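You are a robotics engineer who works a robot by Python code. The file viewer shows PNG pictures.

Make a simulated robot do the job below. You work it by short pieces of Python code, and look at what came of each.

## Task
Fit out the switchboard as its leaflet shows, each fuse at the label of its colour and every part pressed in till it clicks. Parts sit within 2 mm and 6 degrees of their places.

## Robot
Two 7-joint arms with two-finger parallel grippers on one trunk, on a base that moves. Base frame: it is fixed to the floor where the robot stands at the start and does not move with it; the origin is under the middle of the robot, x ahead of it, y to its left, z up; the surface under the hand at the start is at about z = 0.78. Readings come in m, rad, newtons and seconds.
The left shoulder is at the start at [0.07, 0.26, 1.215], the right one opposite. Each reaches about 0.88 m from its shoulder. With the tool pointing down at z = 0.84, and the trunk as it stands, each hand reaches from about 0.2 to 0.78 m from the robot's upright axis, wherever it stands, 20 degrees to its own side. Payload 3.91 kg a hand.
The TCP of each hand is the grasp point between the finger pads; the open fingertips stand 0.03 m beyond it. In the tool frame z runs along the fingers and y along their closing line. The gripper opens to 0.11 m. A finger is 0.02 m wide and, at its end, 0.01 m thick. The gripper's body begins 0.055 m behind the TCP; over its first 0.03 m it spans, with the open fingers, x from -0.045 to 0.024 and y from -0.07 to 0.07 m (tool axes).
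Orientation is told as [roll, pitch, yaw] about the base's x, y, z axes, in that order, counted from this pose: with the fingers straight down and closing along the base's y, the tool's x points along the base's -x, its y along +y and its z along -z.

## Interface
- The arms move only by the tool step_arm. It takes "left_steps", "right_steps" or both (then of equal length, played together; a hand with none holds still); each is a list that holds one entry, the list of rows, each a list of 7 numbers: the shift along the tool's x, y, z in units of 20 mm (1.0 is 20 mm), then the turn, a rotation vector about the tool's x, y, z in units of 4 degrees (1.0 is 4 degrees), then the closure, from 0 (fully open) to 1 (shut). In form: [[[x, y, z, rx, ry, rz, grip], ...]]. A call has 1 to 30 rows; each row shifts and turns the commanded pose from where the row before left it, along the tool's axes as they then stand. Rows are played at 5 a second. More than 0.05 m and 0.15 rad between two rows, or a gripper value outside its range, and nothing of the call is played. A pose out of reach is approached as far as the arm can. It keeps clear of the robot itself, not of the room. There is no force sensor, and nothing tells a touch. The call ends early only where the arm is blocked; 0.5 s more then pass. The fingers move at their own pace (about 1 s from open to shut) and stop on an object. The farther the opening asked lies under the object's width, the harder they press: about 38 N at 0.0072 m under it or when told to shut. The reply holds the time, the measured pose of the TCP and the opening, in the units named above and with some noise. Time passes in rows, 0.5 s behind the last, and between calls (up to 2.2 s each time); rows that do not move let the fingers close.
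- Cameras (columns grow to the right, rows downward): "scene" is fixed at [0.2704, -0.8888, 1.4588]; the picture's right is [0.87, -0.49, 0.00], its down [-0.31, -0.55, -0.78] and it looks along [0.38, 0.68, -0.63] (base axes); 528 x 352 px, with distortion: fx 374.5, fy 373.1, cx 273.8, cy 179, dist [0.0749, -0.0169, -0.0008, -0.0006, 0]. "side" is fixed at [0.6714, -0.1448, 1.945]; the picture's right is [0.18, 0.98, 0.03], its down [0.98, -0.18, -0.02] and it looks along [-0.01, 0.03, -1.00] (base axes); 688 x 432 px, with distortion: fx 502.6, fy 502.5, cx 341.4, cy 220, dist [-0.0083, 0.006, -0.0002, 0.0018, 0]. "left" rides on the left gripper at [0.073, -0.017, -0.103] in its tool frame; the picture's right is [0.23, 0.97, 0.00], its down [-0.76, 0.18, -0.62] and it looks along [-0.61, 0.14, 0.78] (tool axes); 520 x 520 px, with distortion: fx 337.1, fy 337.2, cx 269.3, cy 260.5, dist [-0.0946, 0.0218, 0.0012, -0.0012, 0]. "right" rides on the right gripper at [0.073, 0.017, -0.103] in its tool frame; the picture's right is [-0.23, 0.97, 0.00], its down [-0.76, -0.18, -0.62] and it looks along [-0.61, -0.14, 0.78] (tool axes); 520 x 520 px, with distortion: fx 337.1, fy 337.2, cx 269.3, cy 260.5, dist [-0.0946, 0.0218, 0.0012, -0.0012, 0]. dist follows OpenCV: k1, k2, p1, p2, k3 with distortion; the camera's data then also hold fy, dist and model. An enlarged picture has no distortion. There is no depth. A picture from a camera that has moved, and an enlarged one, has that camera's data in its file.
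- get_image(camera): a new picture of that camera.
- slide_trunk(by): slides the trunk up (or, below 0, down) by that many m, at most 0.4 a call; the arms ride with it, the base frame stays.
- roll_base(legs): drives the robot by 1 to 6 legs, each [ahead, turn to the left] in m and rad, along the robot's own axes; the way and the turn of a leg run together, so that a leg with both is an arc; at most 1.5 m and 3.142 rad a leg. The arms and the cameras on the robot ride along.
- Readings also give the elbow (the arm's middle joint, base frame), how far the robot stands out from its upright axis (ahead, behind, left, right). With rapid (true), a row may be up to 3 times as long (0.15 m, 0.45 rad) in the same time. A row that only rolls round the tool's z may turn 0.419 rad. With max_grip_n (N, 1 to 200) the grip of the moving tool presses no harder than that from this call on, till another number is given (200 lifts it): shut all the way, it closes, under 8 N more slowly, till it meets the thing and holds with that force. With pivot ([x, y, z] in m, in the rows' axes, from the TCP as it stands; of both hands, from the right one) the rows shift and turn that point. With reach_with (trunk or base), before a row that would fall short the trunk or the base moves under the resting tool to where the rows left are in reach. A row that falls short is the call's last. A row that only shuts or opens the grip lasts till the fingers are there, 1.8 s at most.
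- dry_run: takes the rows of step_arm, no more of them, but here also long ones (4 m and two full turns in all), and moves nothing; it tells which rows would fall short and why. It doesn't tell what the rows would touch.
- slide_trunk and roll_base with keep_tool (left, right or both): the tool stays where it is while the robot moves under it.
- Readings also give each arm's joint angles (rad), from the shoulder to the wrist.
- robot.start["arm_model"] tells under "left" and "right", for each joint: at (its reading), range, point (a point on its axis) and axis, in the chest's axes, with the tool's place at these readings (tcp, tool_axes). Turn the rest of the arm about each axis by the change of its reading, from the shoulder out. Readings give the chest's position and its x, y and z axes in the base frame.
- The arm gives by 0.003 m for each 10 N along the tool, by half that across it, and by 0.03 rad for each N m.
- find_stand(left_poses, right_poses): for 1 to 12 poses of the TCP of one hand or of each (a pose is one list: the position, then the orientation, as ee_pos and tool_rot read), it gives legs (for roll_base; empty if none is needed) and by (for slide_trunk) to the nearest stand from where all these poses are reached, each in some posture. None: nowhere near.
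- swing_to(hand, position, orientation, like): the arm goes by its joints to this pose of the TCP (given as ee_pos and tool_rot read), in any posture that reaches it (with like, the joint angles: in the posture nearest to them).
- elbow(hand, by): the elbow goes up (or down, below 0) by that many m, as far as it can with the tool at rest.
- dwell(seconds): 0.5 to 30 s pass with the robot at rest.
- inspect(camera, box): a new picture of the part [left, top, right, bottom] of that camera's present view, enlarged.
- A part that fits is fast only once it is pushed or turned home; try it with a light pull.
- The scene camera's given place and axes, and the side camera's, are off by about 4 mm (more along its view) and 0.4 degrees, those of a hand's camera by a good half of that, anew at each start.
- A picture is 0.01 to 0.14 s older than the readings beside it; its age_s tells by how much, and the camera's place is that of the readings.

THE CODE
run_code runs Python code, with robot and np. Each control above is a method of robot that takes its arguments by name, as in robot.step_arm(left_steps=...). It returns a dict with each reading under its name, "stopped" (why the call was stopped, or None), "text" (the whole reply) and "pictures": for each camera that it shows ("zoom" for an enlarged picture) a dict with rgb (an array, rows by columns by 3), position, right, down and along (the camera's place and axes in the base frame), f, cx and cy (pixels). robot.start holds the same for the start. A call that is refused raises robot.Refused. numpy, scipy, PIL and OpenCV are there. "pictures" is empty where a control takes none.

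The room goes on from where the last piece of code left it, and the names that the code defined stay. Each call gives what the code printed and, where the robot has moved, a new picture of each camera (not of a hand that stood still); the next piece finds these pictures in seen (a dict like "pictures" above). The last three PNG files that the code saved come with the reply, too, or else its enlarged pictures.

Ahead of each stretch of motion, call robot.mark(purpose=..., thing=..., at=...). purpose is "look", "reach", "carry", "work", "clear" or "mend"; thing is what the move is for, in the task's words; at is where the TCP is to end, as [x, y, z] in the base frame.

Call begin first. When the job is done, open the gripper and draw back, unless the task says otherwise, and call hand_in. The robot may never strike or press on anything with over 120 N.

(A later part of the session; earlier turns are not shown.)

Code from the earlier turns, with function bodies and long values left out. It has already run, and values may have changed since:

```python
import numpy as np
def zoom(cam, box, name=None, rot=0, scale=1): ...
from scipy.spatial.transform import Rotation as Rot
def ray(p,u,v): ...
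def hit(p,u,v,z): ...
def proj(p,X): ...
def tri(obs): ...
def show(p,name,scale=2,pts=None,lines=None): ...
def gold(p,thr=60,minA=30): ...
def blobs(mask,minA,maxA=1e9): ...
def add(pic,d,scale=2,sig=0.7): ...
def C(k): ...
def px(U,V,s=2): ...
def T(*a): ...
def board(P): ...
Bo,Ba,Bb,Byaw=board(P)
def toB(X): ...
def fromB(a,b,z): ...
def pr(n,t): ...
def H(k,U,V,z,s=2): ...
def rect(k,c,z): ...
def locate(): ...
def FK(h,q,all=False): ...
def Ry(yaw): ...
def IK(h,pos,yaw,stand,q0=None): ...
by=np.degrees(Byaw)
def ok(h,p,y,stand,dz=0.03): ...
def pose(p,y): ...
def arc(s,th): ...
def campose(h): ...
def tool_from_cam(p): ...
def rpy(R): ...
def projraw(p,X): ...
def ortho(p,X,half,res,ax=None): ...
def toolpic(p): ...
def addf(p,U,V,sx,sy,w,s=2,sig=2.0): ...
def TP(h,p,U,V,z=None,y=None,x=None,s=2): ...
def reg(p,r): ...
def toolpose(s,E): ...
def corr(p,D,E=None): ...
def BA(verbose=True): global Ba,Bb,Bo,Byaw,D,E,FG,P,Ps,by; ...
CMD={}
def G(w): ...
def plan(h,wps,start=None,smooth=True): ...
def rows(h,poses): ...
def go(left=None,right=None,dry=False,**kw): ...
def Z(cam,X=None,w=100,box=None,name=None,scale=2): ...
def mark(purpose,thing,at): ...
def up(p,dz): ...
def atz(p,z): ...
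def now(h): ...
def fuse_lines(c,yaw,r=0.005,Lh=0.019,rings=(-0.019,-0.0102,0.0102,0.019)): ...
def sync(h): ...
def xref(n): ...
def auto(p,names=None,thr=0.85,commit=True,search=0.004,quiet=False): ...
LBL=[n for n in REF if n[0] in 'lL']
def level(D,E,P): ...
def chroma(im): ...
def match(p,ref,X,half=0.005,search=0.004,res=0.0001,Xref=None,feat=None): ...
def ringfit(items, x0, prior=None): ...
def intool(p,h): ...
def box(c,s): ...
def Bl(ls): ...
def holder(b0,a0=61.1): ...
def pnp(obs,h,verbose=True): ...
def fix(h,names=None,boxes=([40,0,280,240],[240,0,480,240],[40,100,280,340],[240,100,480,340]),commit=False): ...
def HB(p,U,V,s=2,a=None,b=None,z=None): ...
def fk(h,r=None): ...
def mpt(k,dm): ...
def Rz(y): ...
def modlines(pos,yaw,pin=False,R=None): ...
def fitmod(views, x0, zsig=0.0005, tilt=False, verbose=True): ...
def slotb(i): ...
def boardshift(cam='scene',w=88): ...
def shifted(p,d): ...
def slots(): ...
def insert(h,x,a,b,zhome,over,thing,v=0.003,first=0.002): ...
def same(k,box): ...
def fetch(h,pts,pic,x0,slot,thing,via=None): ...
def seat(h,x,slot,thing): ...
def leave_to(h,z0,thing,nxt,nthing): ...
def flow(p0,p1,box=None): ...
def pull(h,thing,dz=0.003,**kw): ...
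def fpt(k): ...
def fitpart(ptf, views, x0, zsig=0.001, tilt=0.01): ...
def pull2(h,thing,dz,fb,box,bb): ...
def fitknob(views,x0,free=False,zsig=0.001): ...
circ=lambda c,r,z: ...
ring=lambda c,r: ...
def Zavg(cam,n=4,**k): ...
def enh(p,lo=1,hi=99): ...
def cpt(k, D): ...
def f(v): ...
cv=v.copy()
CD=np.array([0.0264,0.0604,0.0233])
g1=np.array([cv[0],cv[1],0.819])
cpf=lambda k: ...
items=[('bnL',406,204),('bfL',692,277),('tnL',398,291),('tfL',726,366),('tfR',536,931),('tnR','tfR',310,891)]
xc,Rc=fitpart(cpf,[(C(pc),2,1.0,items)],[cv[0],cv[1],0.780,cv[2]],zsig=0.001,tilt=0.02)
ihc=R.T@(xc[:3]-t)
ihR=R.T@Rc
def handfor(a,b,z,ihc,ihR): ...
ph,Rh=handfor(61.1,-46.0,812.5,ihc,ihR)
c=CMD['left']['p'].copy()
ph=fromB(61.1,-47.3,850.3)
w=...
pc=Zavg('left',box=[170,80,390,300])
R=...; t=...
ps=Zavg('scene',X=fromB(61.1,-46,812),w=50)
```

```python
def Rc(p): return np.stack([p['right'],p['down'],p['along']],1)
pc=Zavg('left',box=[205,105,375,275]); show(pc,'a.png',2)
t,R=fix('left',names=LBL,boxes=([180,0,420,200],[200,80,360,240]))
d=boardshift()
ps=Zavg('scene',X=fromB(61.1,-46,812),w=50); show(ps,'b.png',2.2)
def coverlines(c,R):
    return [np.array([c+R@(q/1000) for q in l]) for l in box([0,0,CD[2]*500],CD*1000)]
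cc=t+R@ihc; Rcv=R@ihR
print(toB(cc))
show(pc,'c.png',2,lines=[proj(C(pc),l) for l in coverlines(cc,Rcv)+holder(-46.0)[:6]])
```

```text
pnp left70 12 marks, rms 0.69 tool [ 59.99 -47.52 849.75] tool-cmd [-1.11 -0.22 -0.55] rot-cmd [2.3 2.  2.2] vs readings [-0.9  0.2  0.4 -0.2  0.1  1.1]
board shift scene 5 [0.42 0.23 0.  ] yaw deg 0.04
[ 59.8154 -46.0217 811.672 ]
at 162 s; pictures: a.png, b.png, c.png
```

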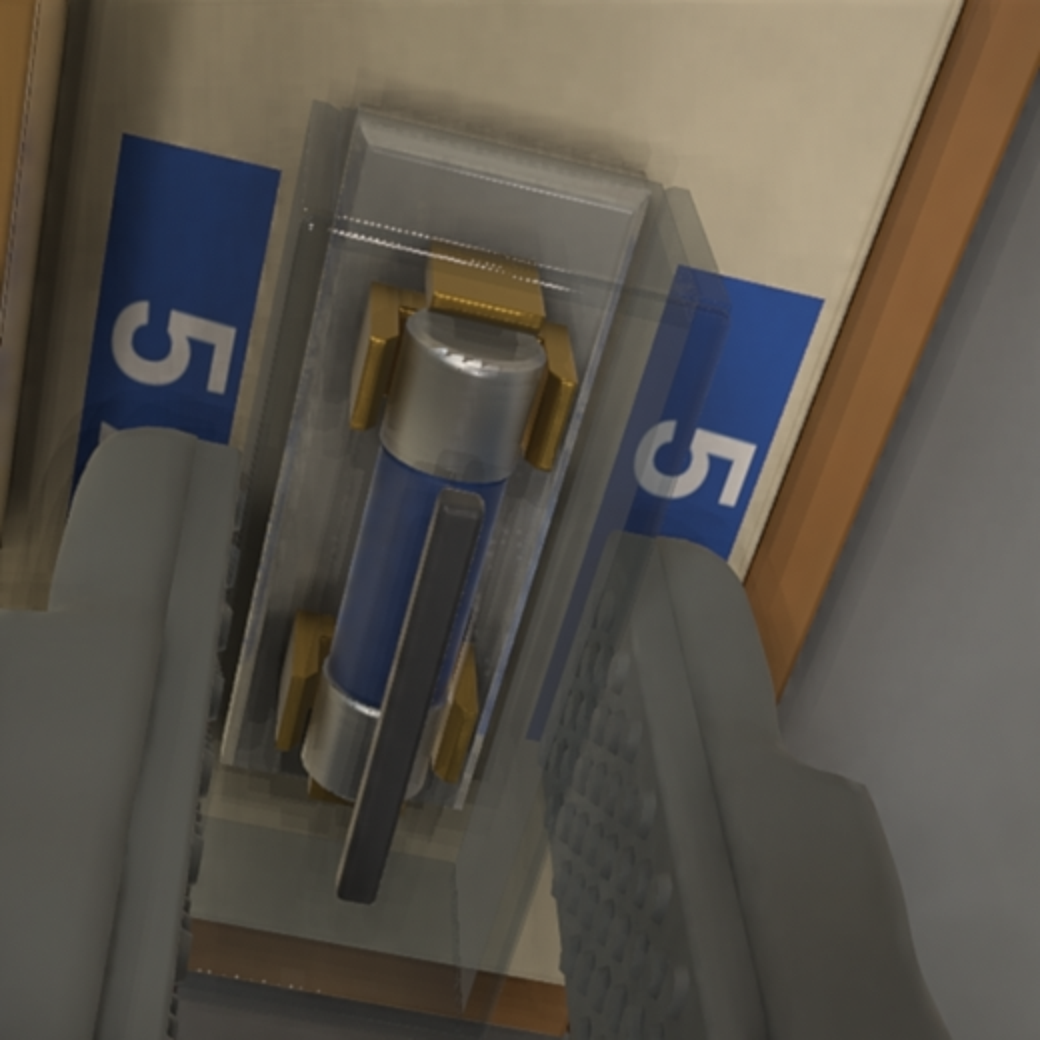

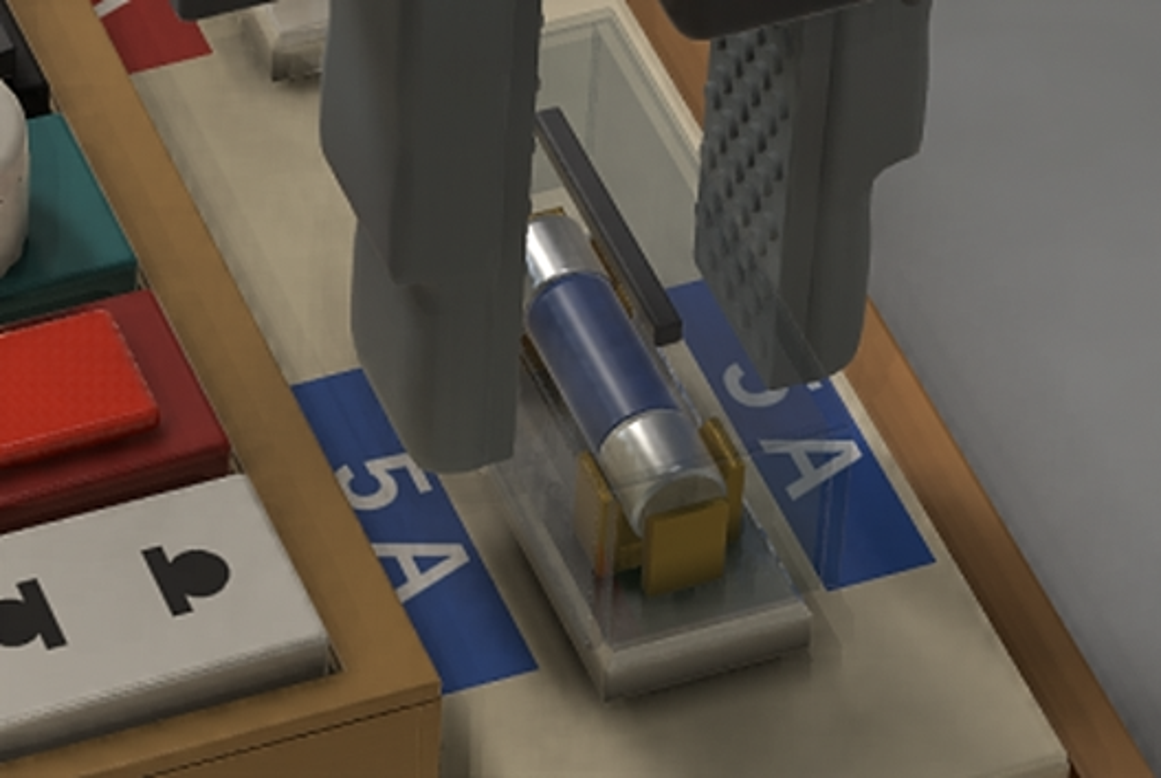

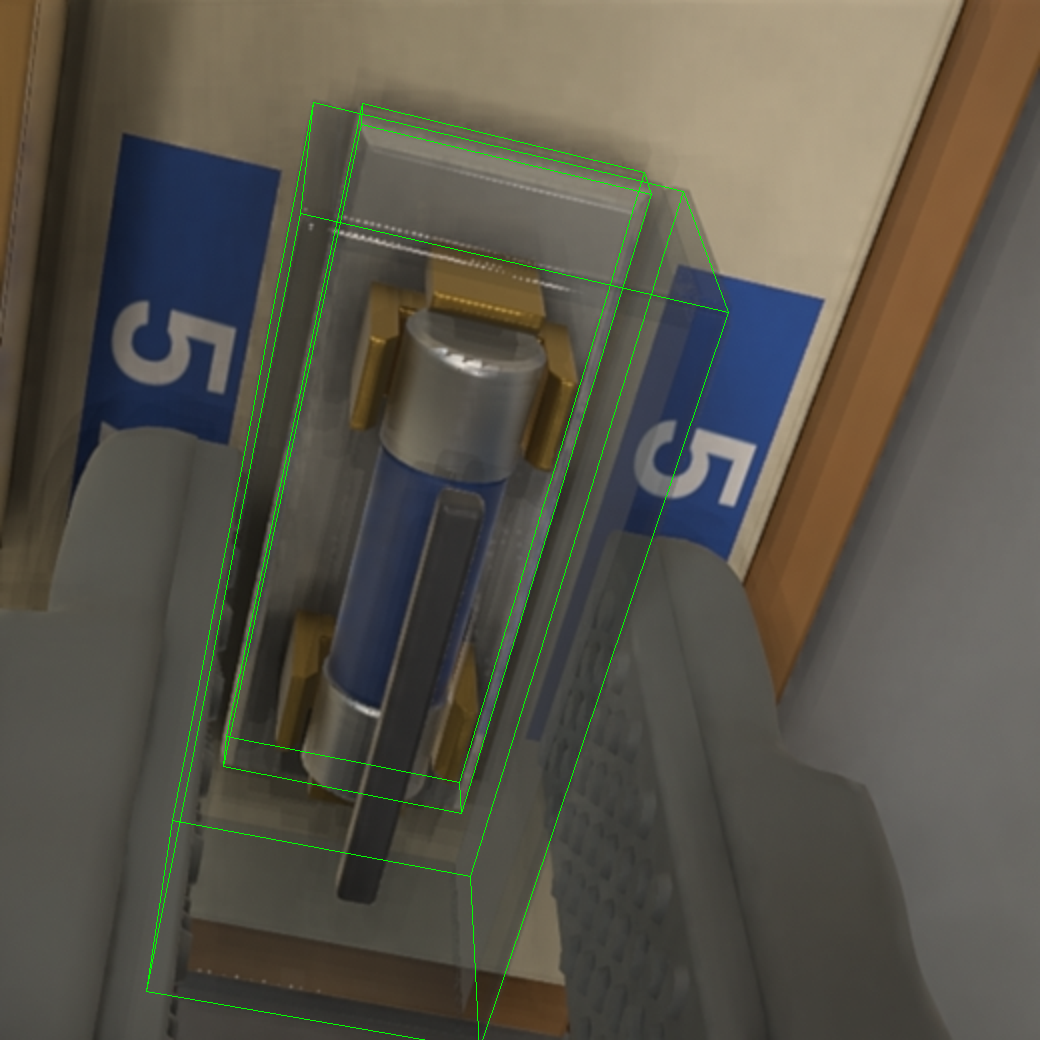

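```python
ps=Zavg('scene',n=6,X=fromB(61.1,-58,812),w=34); pss=shifted(ps,d)
show(enh(ps,1,97),'a.png',2.2)
show(enh(ps,1,97),'b.png',2.2,lines=[proj(pss,l) for l in coverlines(cc,Rcv)+holder(-46.0)[:6]])
xc,Rcv2=fitpart(cpf,[(C(pc),2,1.0,[('bnL',313,100),('bfL',686,189),('tfL',730,310),('tnL',301,213)])],[*cc,Byaw],zsig=0.0003,tilt=0.01)
```

```text
fit [ 59.91 -45.78 811.72] yaw-board 0.4 tilt about a,b (deg) [-0.16 -0.05] res [ 0.3  0.2 -0.3 -0.5 -0.2  0.3  0.1 -0.1  0.2 -0.3 -0. ]
at 162 s; pictures: a.png, b.png
```

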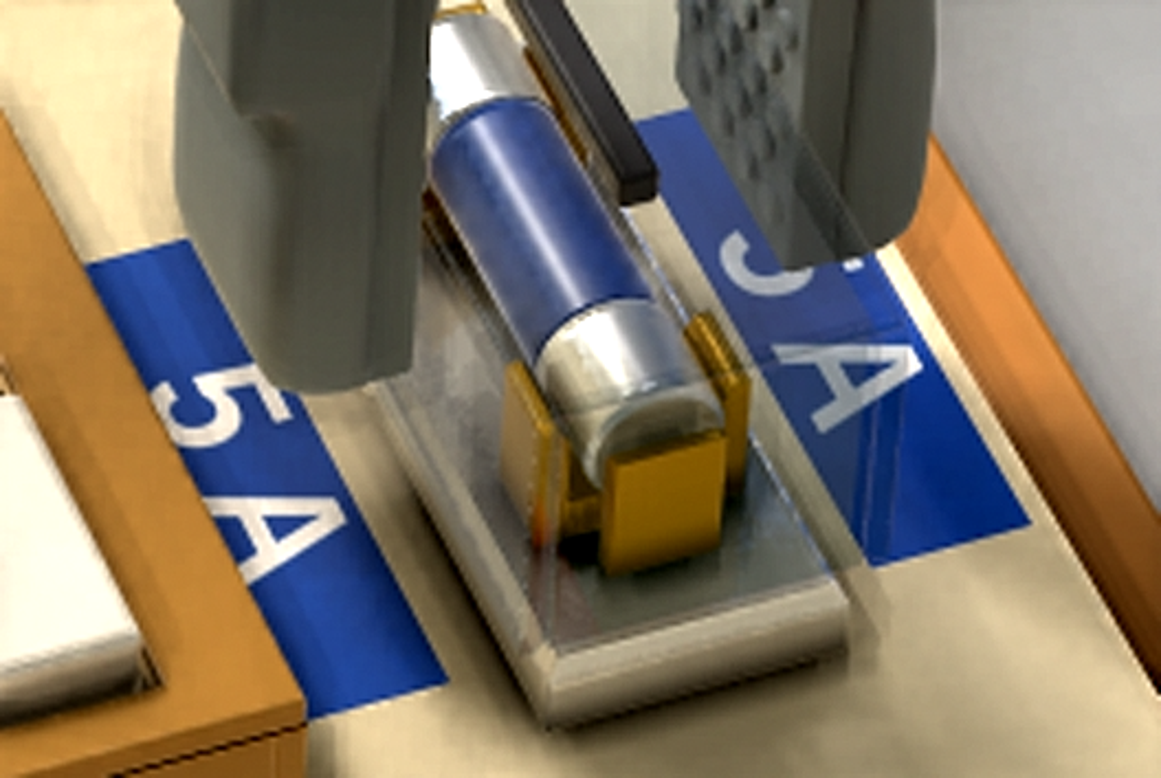

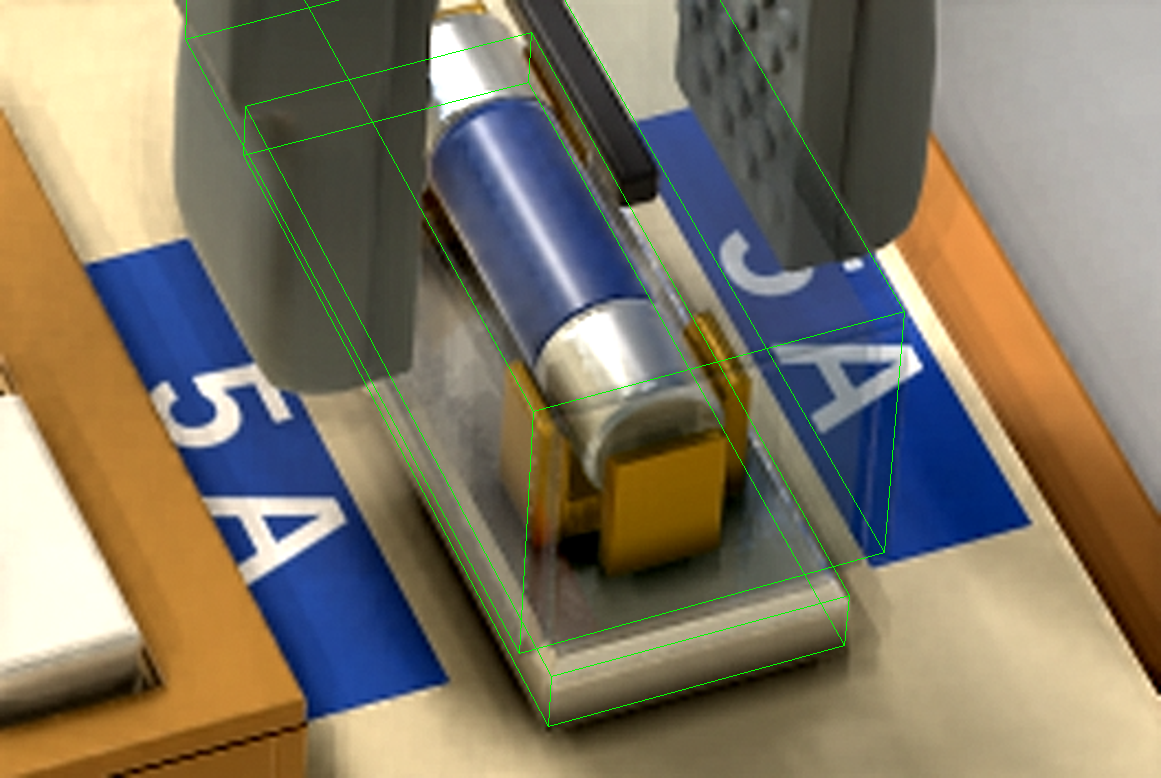

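```python
xx=np.array([*((cc+xc[:3])/2),Byaw+np.radians(0.25)])
r,home=insert('left',xx,61.1,-46.05,800.5,0.0075,'cover')
FC=dict(names=LBL,boxes=([180,0,420,200],[200,80,360,240]))
pc=Zavg('left',box=[205,105,375,275])
t,R=fix('left',**FC); d=boardshift()
cc=t+R@ihc; Rcv=R@ihR; print(toB(cc))
show(pc,'a.png',2,lines=[proj(C(pc),l) for l in coverlines(cc,Rcv)])
ps=Zavg('scene',n=6,X=fromB(61.1,-58,812),w=34); show(enh(ps,1,97),'b.png',2.2)
```

```text
sync left [-1.11 -0.22 -0.55] rot err [2.3 2.  2.2]
left 10 rows t=164.4 cmd [ 61.2 -47.7 831.1] ee-cmd [ 0.1 -0.   5.8] rot [ 2.9 -0.6 -3.2] w 0.0256 q [1.527, -0.234, -1.977, 1.271, -1.182, 0.077, 1.915] chest z 1.2184
[ 60.1 -48.  837.9]
pnp left71 8 marks, rms 0.66 tool [ 61.01 -47.61 838.76] tool-cmd [-0.22  0.06  7.71] rot-cmd [ 1.7 -0.  -1.4] vs readings [-0.1 -0.5  1.  -0.2  0.2  0.6]
board shift scene 2 [ 0.39 -0.3   0.  ] yaw deg None
[ 60.9173 -46.1187 800.6807]
at 164 s; pictures: scene, left, side, a.png, b.png
```

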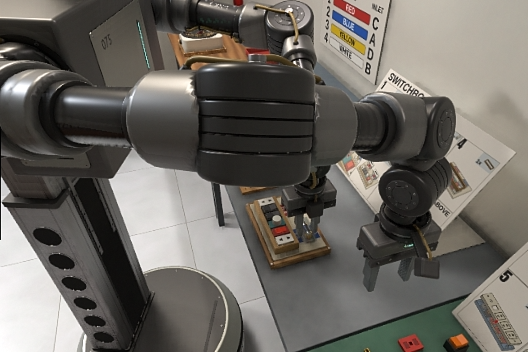

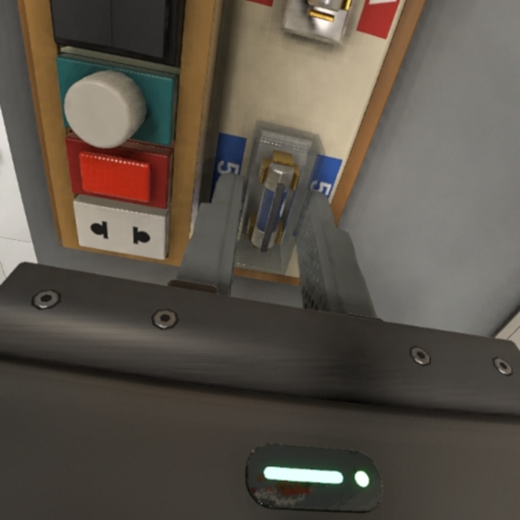

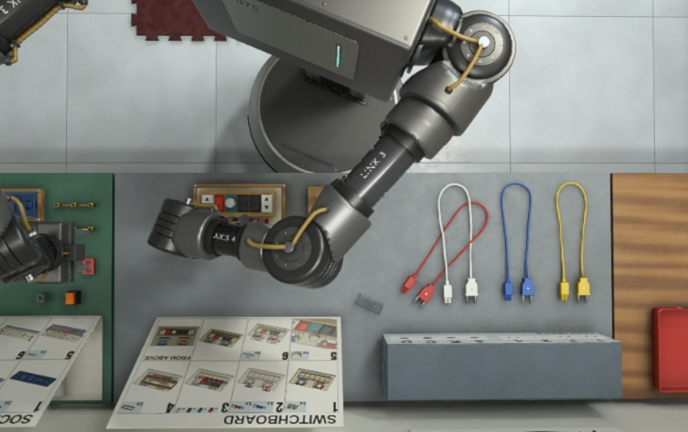

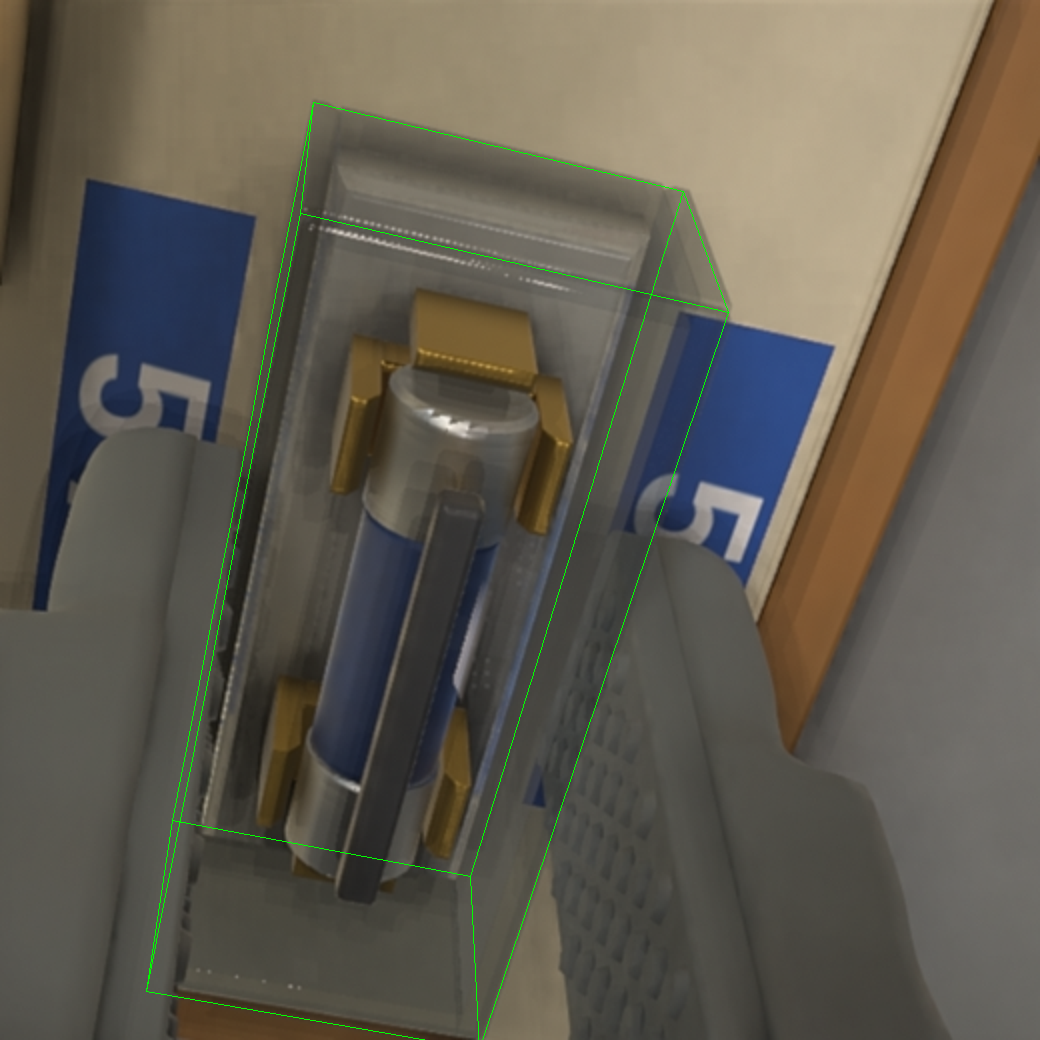

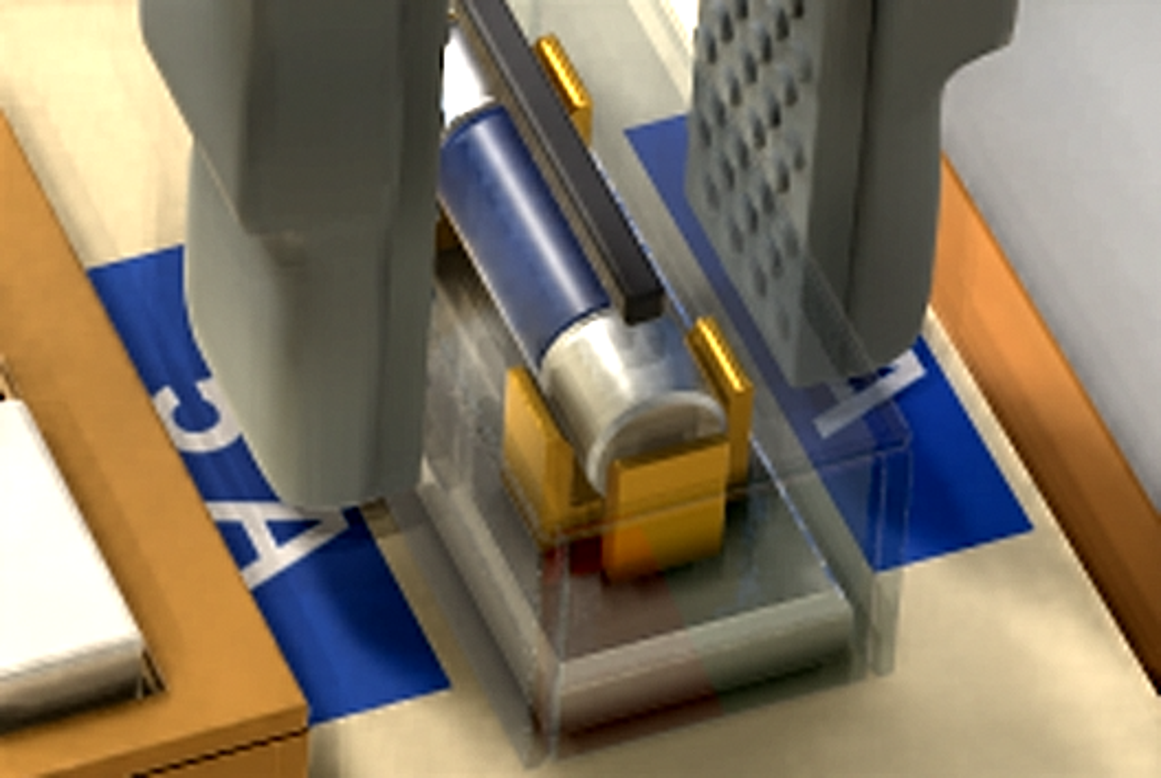

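```python
held,z0=pull2('left','cover',0.0028,FC,[205,105,375,275],[30,60,440,260])
ps1=Zavg('scene',n=3,X=fromB(61.1,-58,812),w=34); show(enh(ps1,1,97),'a.png',2.2)
print('rib',flow(ps,ps1,[240,50,320,160]),'clip',flow(ps,ps1,[260,190,345,275]),'label',flow(ps,ps1,[400,170,490,270]))
```

```text
board shift scene 2 [ 0.39 -0.31  0.  ] yaw deg None
left 6 rows t=165.8 cmd [ 61.2 -47.7 841.6] ee-cmd [ 1.6 -1.6 -1.9] rot [-1.2 -0.8 -3.2] w 0.0256 q [1.531, -0.225, -1.97, 1.29, -1.183, 0.066, 1.925] chest z 1.2178
[ 62.8 -47.3 838.9]
pnp left72 8 marks, rms 0.65 tool [ 60.92 -47.43 838.94] tool-cmd [-0.3   0.24 -2.62] rot-cmd [-2.7 -0.6 -2. ] vs readings [-0.9  1.4 -1.  -0.1  0.3  0.8]
board shift scene 2 [1.02 0.66 0.  ] yaw deg None
rise against the board 0.18 board flow px [-0.07 -0.19] held True
rib [ 0.61 -5.84] clip [ 1.22 -6.19] label [ 0.88 -6.21]
at 166 s; pictures: scene, side, b.png, c.png, a.png
```

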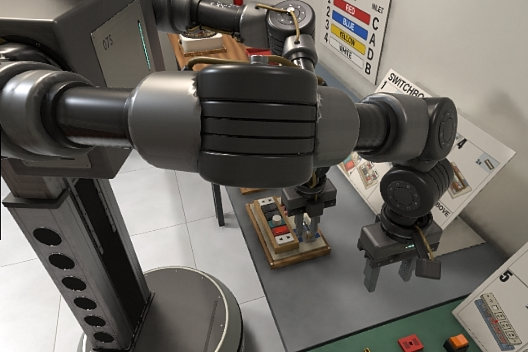

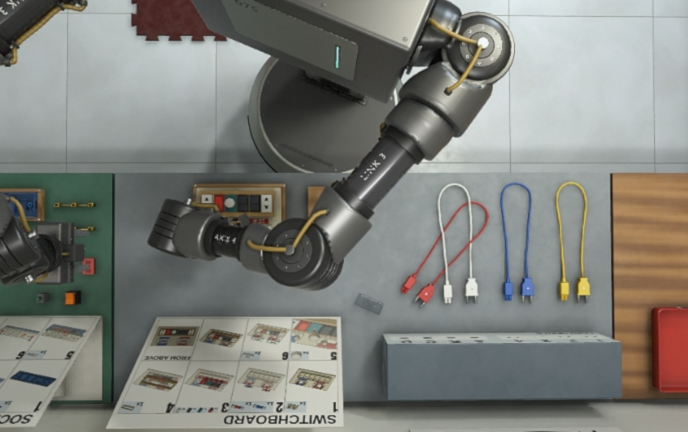

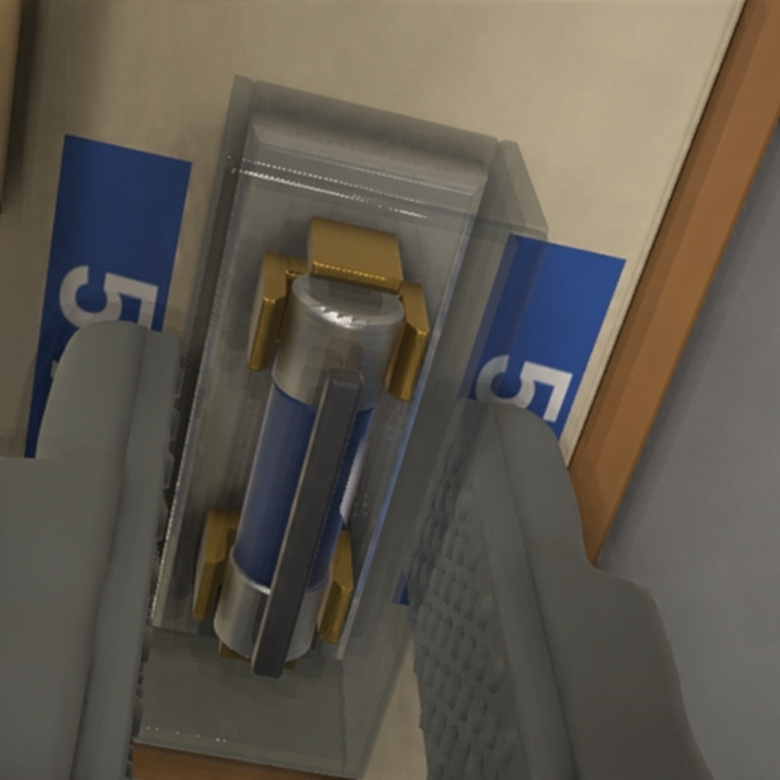

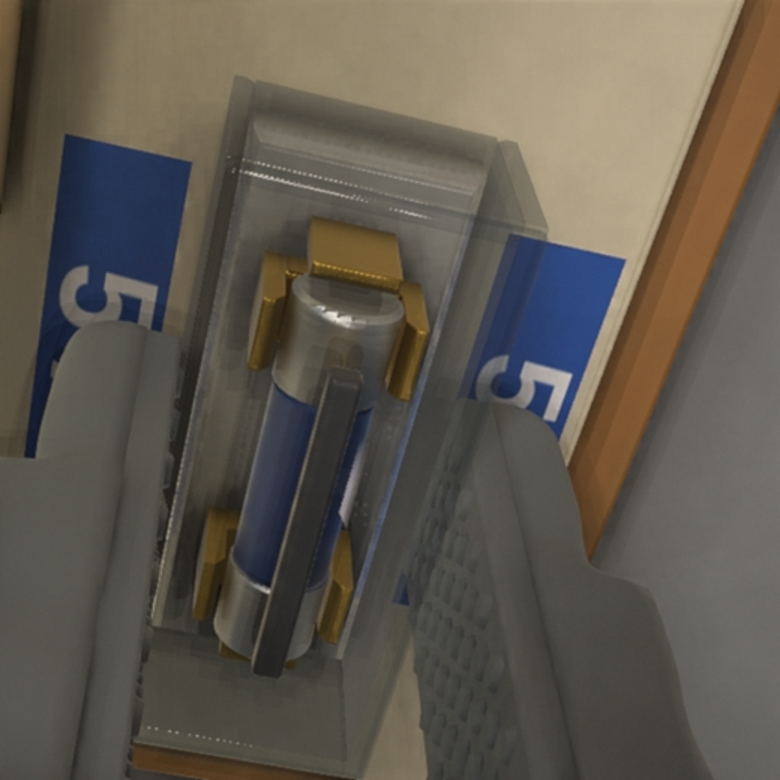

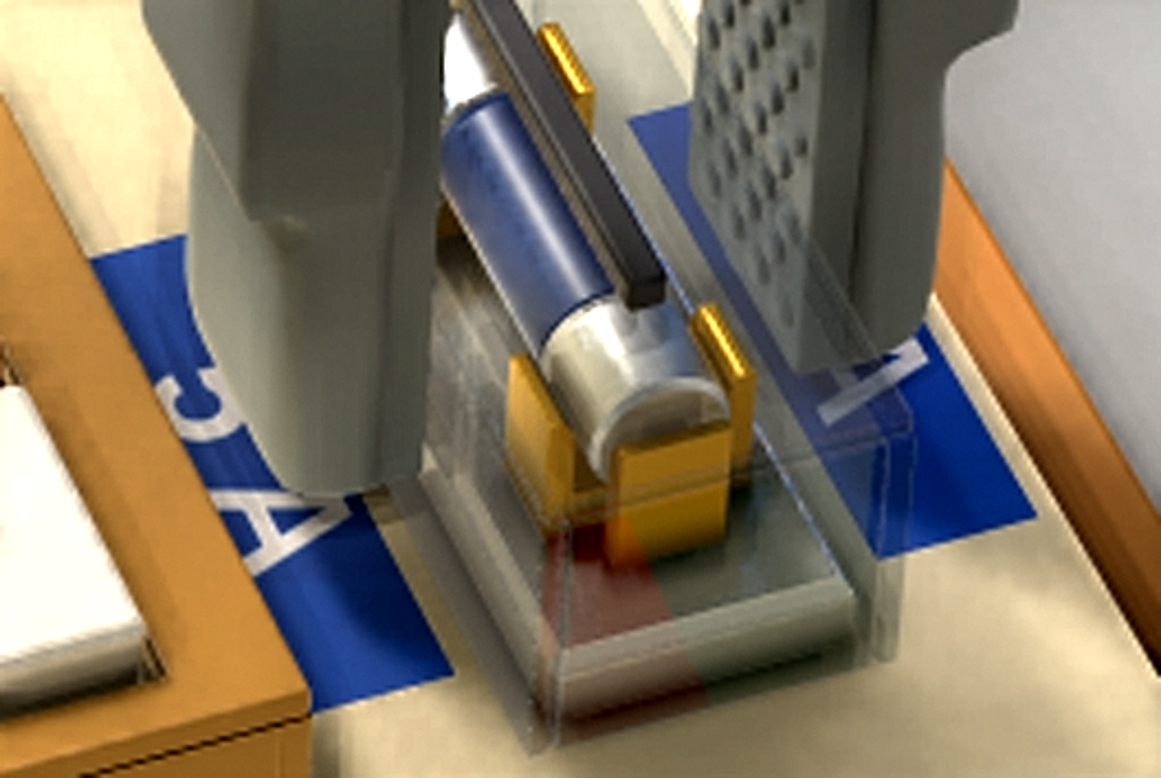

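```python
c=CMD['left']['p'].copy()
c2=np.array([cv[3],cv[4],0.8]); y2=np.degrees(cv[5])-90
mark('clear','cover',atz(c,0.875))
r=go(left=[dict(p=atz(c,z0),n=1,stop=True),dict(g=G(0.035),hold=1)])
hov=atz(c2,0.846)
w=[dict(p=atz(c,0.868),v=0.015),dict(p=atz(c+(c2-c)*0.08,0.885),g=G(0.044)),dict(p=atz(c+(c2-c)*0.87,0.882),yaw=y2),dict(p=atz(c2,0.860)),dict(p=hov,v=0.015,hold=1)]
rr=go(left=w,dry=True)
if r['left_grip_width']>0.031 and 'every row is in reach' in rr['text']:
    mark('reach','cover',hov)
    r=go(left=w); print(fk('left'))
    pc=Zavg('left',box=[200,95,350,245]); show(enh(pc,2,99.9),'a.png',2)
    d=boardshift()
    ps=Zavg('scene',X=fromB(40,0,810),w=88); show(ps,'b.png',2.4)
```

```text
left 2 rows t=166.9 cmd [ 61.2 -47.7 838.8] ee-cmd [ 0.3 -1.4 -0.9] rot [-1.4 -1.8 -3.2] w 0.035 q [1.527, -0.227, -1.97, 1.288, -1.182, 0.063, 1.925] chest z 1.2179
17 rows: every row is in reach
left 17 rows t=170.6 cmd [229.4 295.  846. ] ee-cmd [ 2.2 -1.  -0.2] rot [0.9 3.  3. ] w 0.0439 q [1.676, 0.667, -2.171, 1.751, -1.028, -0.009, 1.04] chest z 1.2173
[232.8 294.2 845.5]
board shift scene 15 [ 0.36 -0.49  0.  ] yaw deg 0.01
at 171 s; pictures: scene, left, side, a.png, b.png
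```

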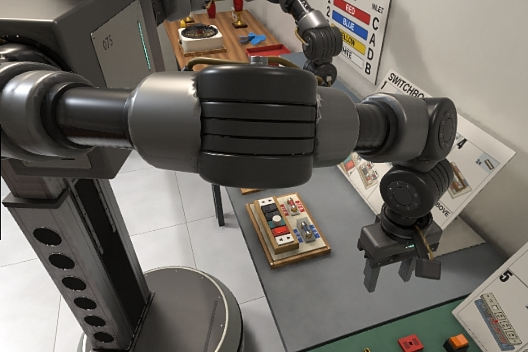

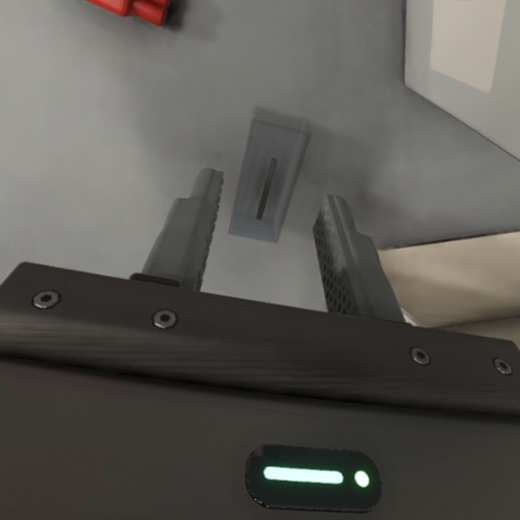

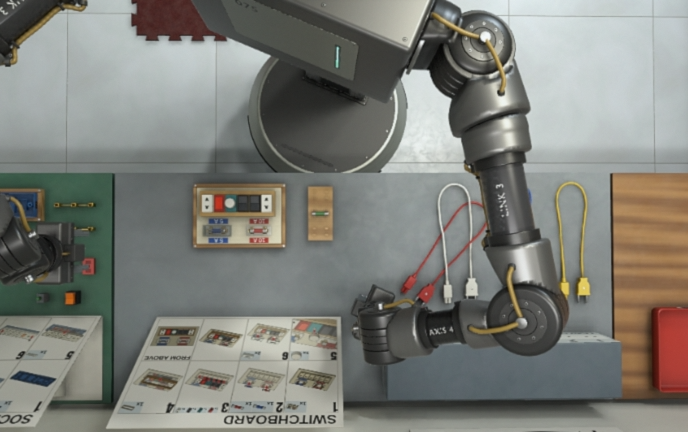

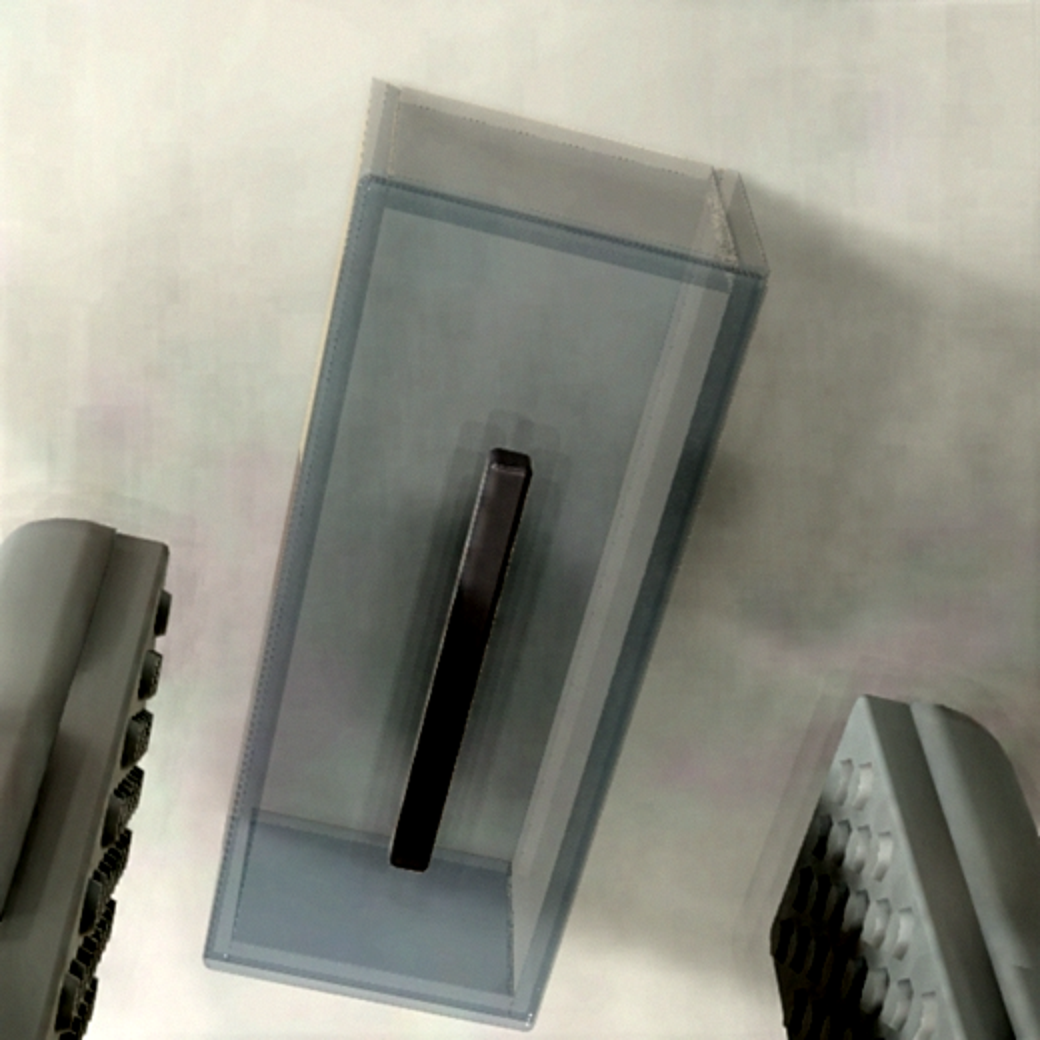

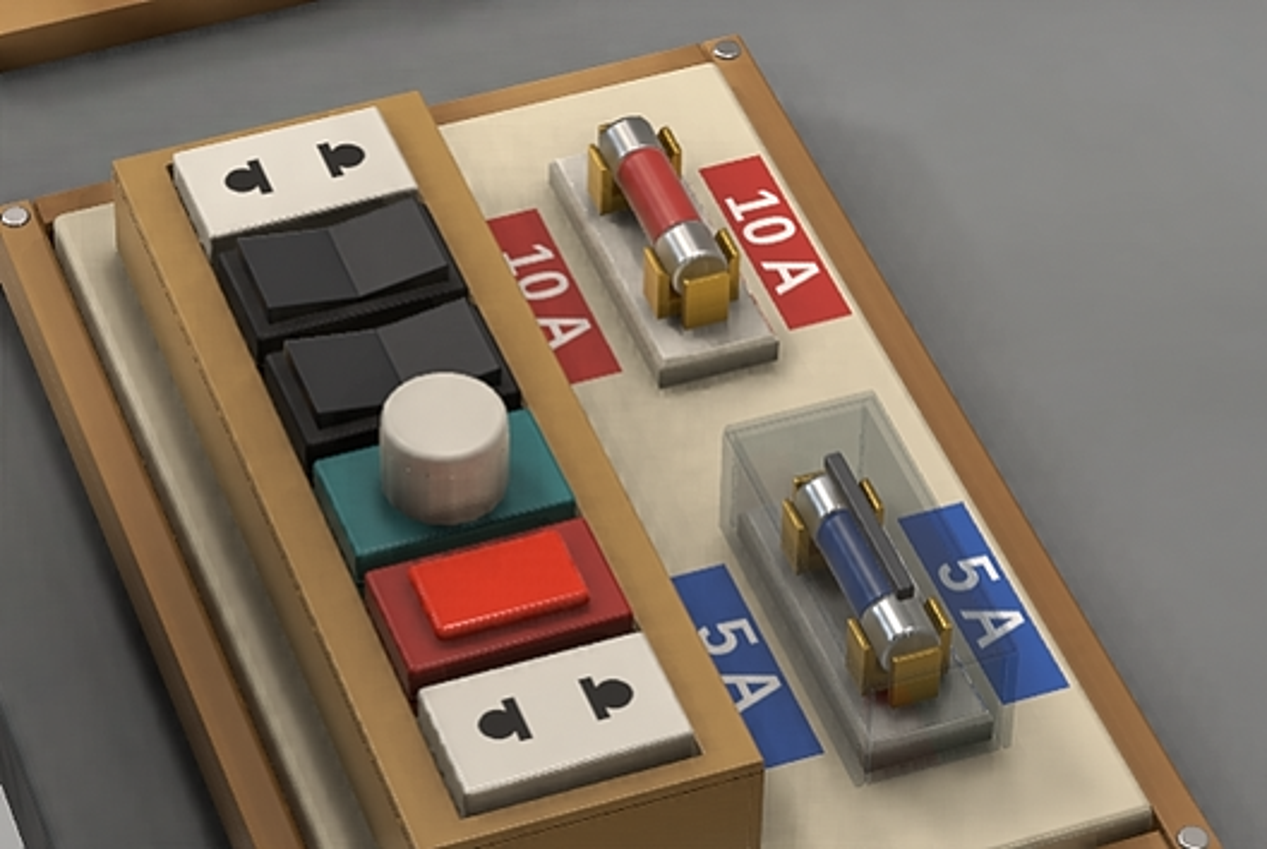

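```python
items=[('bnL',373,77),('bfL',738,170),('tnL',361,175),('tfL',769,274),('tfR',532,1031),('tnR',203,966)]
xc,Rq=fitpart(cpf,[(C(pc),2,1.0,items)],[cv[3],cv[4],0.780,cv[5]],zsig=0.001,tilt=0.003)
sync('left')
g2=np.array([xc[0],xc[1],0.819])
assert np.linalg.norm(g2[:2]-cv[3:5])<0.003
mark('reach','cover',g2)
r=go(left=[dict(p=atz(g2,0.837),yaw=np.degrees(xc[3])-90,v=0.012,g=G(0.038)),dict(p=g2,v=0.012,stop=True),dict(g=1.0,hold=1)]); print(fk('left'))
pc=Zavg('left',box=[170,80,390,300]); show(enh(pc,2,99.9),'a.png',2)
```

```text
fit [229.87 294.89 780.44] yaw-board -23.95 tilt about a,b (deg) [0.01 0.03] res [ 0.6 -0.  -0.6  0.1 -0.5 -0.9  0.1  0.9  0.3 -0.1  0.3  0.   0.4  0.1  0.1]
sync left [ 2.52 -1.38 -0.27] rot err [0.1 3.3 4.3]
left 6 rows t=172.3 cmd [229.9 294.9 819. ] ee-cmd [-0.3  0.8  0.2] rot [ 1.7  2.5 -4.2] w 0.0256 q [1.604, 0.67, -2.14, 1.721, -1.025, -0.049, 1.002] chest z 1.2147
[229.1 295.  818.8]
at 172 s; pictures: scene, left, side, a.png
```

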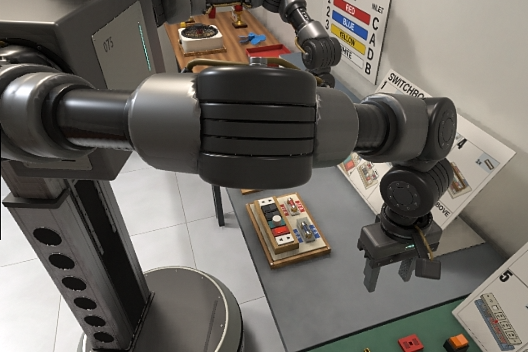

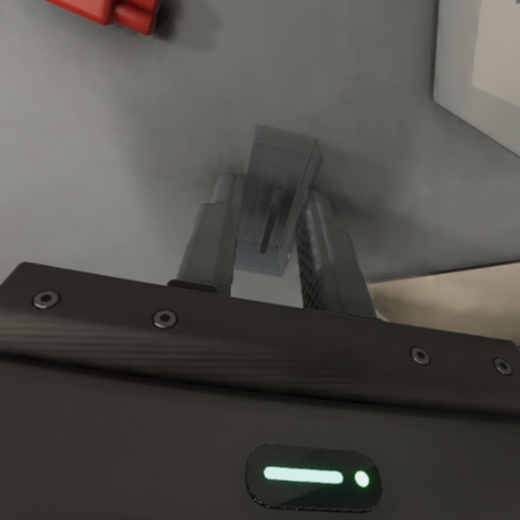

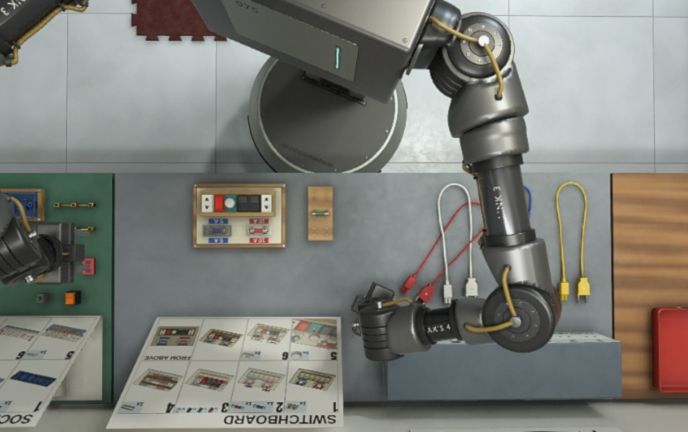

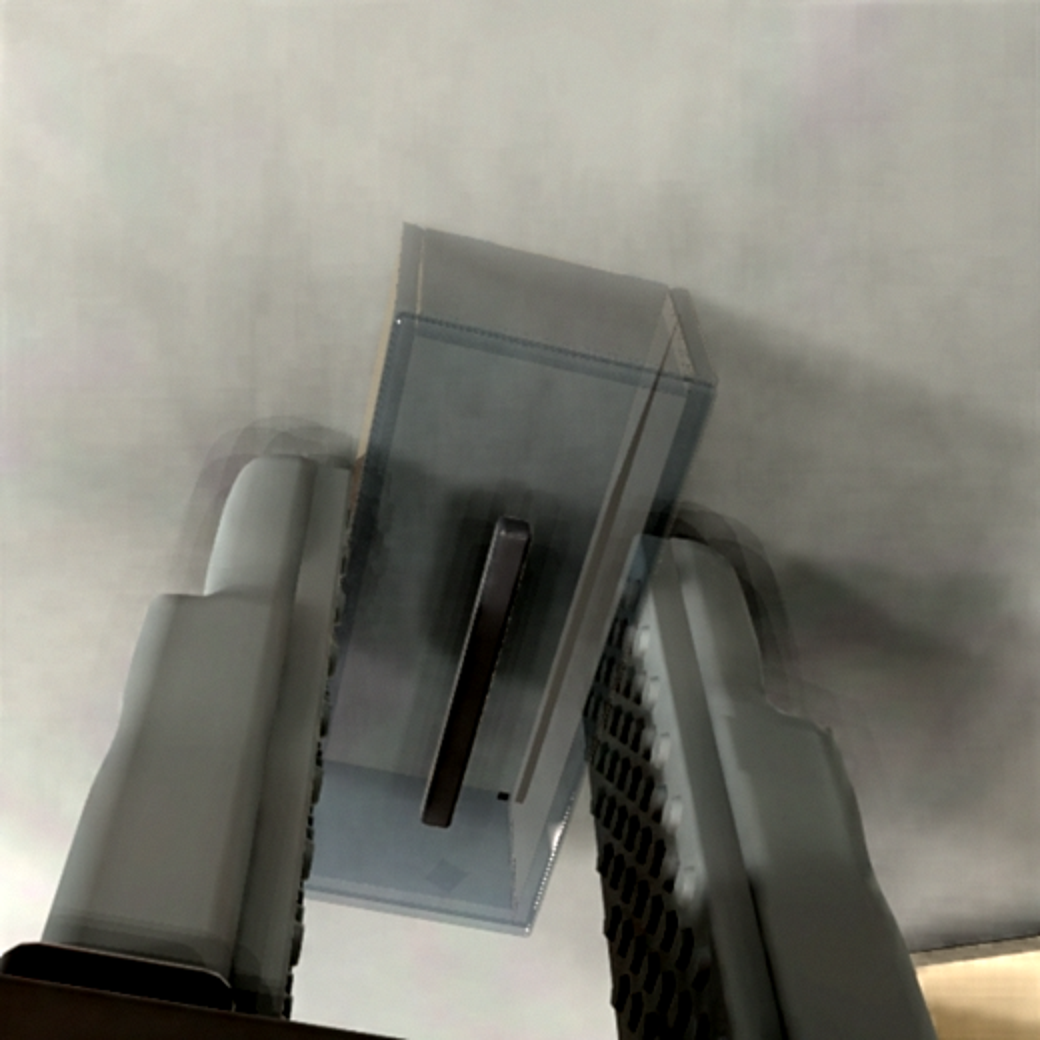

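```python
items=[('bnL',403,221),('bfL',687,289),('tnL',395,312),('tfL',719,385),('tfR',531,936),('tnR','tfR',310,897)]
xc,Rq=fitpart(cpf,[(C(pc),2,1.0,items)],[xc[0],xc[1],0.780,xc[3]],zsig=0.001,tilt=0.02)
t,R=now('left'); print(toB(t))
ihc=R.T@(xc[:3]-t); ihR=R.T@Rq; print('in hand',ihc*1000,Rot.from_matrix(ihR@(Ry(-90).T).T).as_rotvec()*1000)
ph,Rh=handfor(61.1,46.0,812.0,ihc,ihR); rv=Rot.from_matrix(Rh@Ry(by-90).T).as_rotvec(); print(toB(ph),rv*1000)
assert np.abs(rv).max()<0.025 and abs(ihc[0])<0.003
Rt=Rot.from_rotvec(rv*0.5).as_matrix()@Ry(by-90); ph=fromB(61.5,46.0,812.0)-Rt@ihc
c=CMD['left']['p'].copy()
w=[dict(p=atz(c,0.845),v=0.02),dict(p=atz(c+(ph-c)*0.15,0.882)),dict(p=atz(c+(ph-c)*0.95,0.882),R=Rt),dict(p=atz(ph,0.876),v=0.02),dict(p=atz(ph,0.868),v=0.005),dict(p=ph,v=0.008,hold=1)]
rr=go(left=w,dry=True)
if 'every row is in reach' in rr['text']:
    mark('carry','cover',ph)
    r=go(left=w); print(fk('left'))
    pc=Zavg('left',box=[205,105,375,275])
    FC=dict(names=LBL,boxes=([200,80,360,240],[190,170,350,330]))
    t,R=fix('left',**FC); d=boardshift()
    cc=t+R@ihc; Rcv=R@ihR; print(toB(cc))
    show(pc,'a.png',2)
    show(pc,'c.png',2,lines=[proj(C(pc),l) for l in coverlines(cc,Rcv)+holder(46.0)[:6]])
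    ps=Zavg('scene',n=6,X=fromB(61.1,34,812),w=34); pss=shifted(ps,d)
    show(enh(ps,1,97),'b.png',2.2,lines=[proj(pss,l) for l in coverlines(cc,Rcv)+holder(46.0)[:6]])
```

```text
fit [228.99 295.33 780.47] yaw-board -23.92 tilt about a,b (deg) [0.16 0.06] res [ 0.8  0.2 -0.5 -0.5  0.  -0.1 -0.3  0.3  0.  -0.1 -0.3  0.5  0.2  0. ]
[229.1843 295.3857 819.4372]
in hand [-0.0771 -0.0658 38.9645] [-0.0666  3.549  -4.1823]
[ 61.169   46.2151 850.964 ] [-3.4769  0.7147 -4.1823]
20 rows: every row is in reach
left 20 rows t=176.5 cmd [ 61.6  46.1 851. ] ee-cmd [-1.7  0.6  0.3] rot [ 0.7  4.9 -2.1] w 0.0256 q [1.545, 0.028, -1.916, 1.717, -1.227, -0.072, 2.075] chest z 1.2181
[ 61.4  45.9 851.3]
pnp left76 6 marks, rms 0.47 tool [ 59.2   48.07 851.37] tool-cmd [-2.36  1.93  0.4 ] rot-cmd [0.8 5.  0.1] vs readings [-0.7  0.8 -0.9 -0.1  0.1  0. ]
board shift scene 8 [ 0.38 -0.49  0.  ] yaw deg -0.02
[ 58.9392  47.9237 812.4017]
at 177 s; pictures: scene, left, side, a.png, c.png, b.png
```

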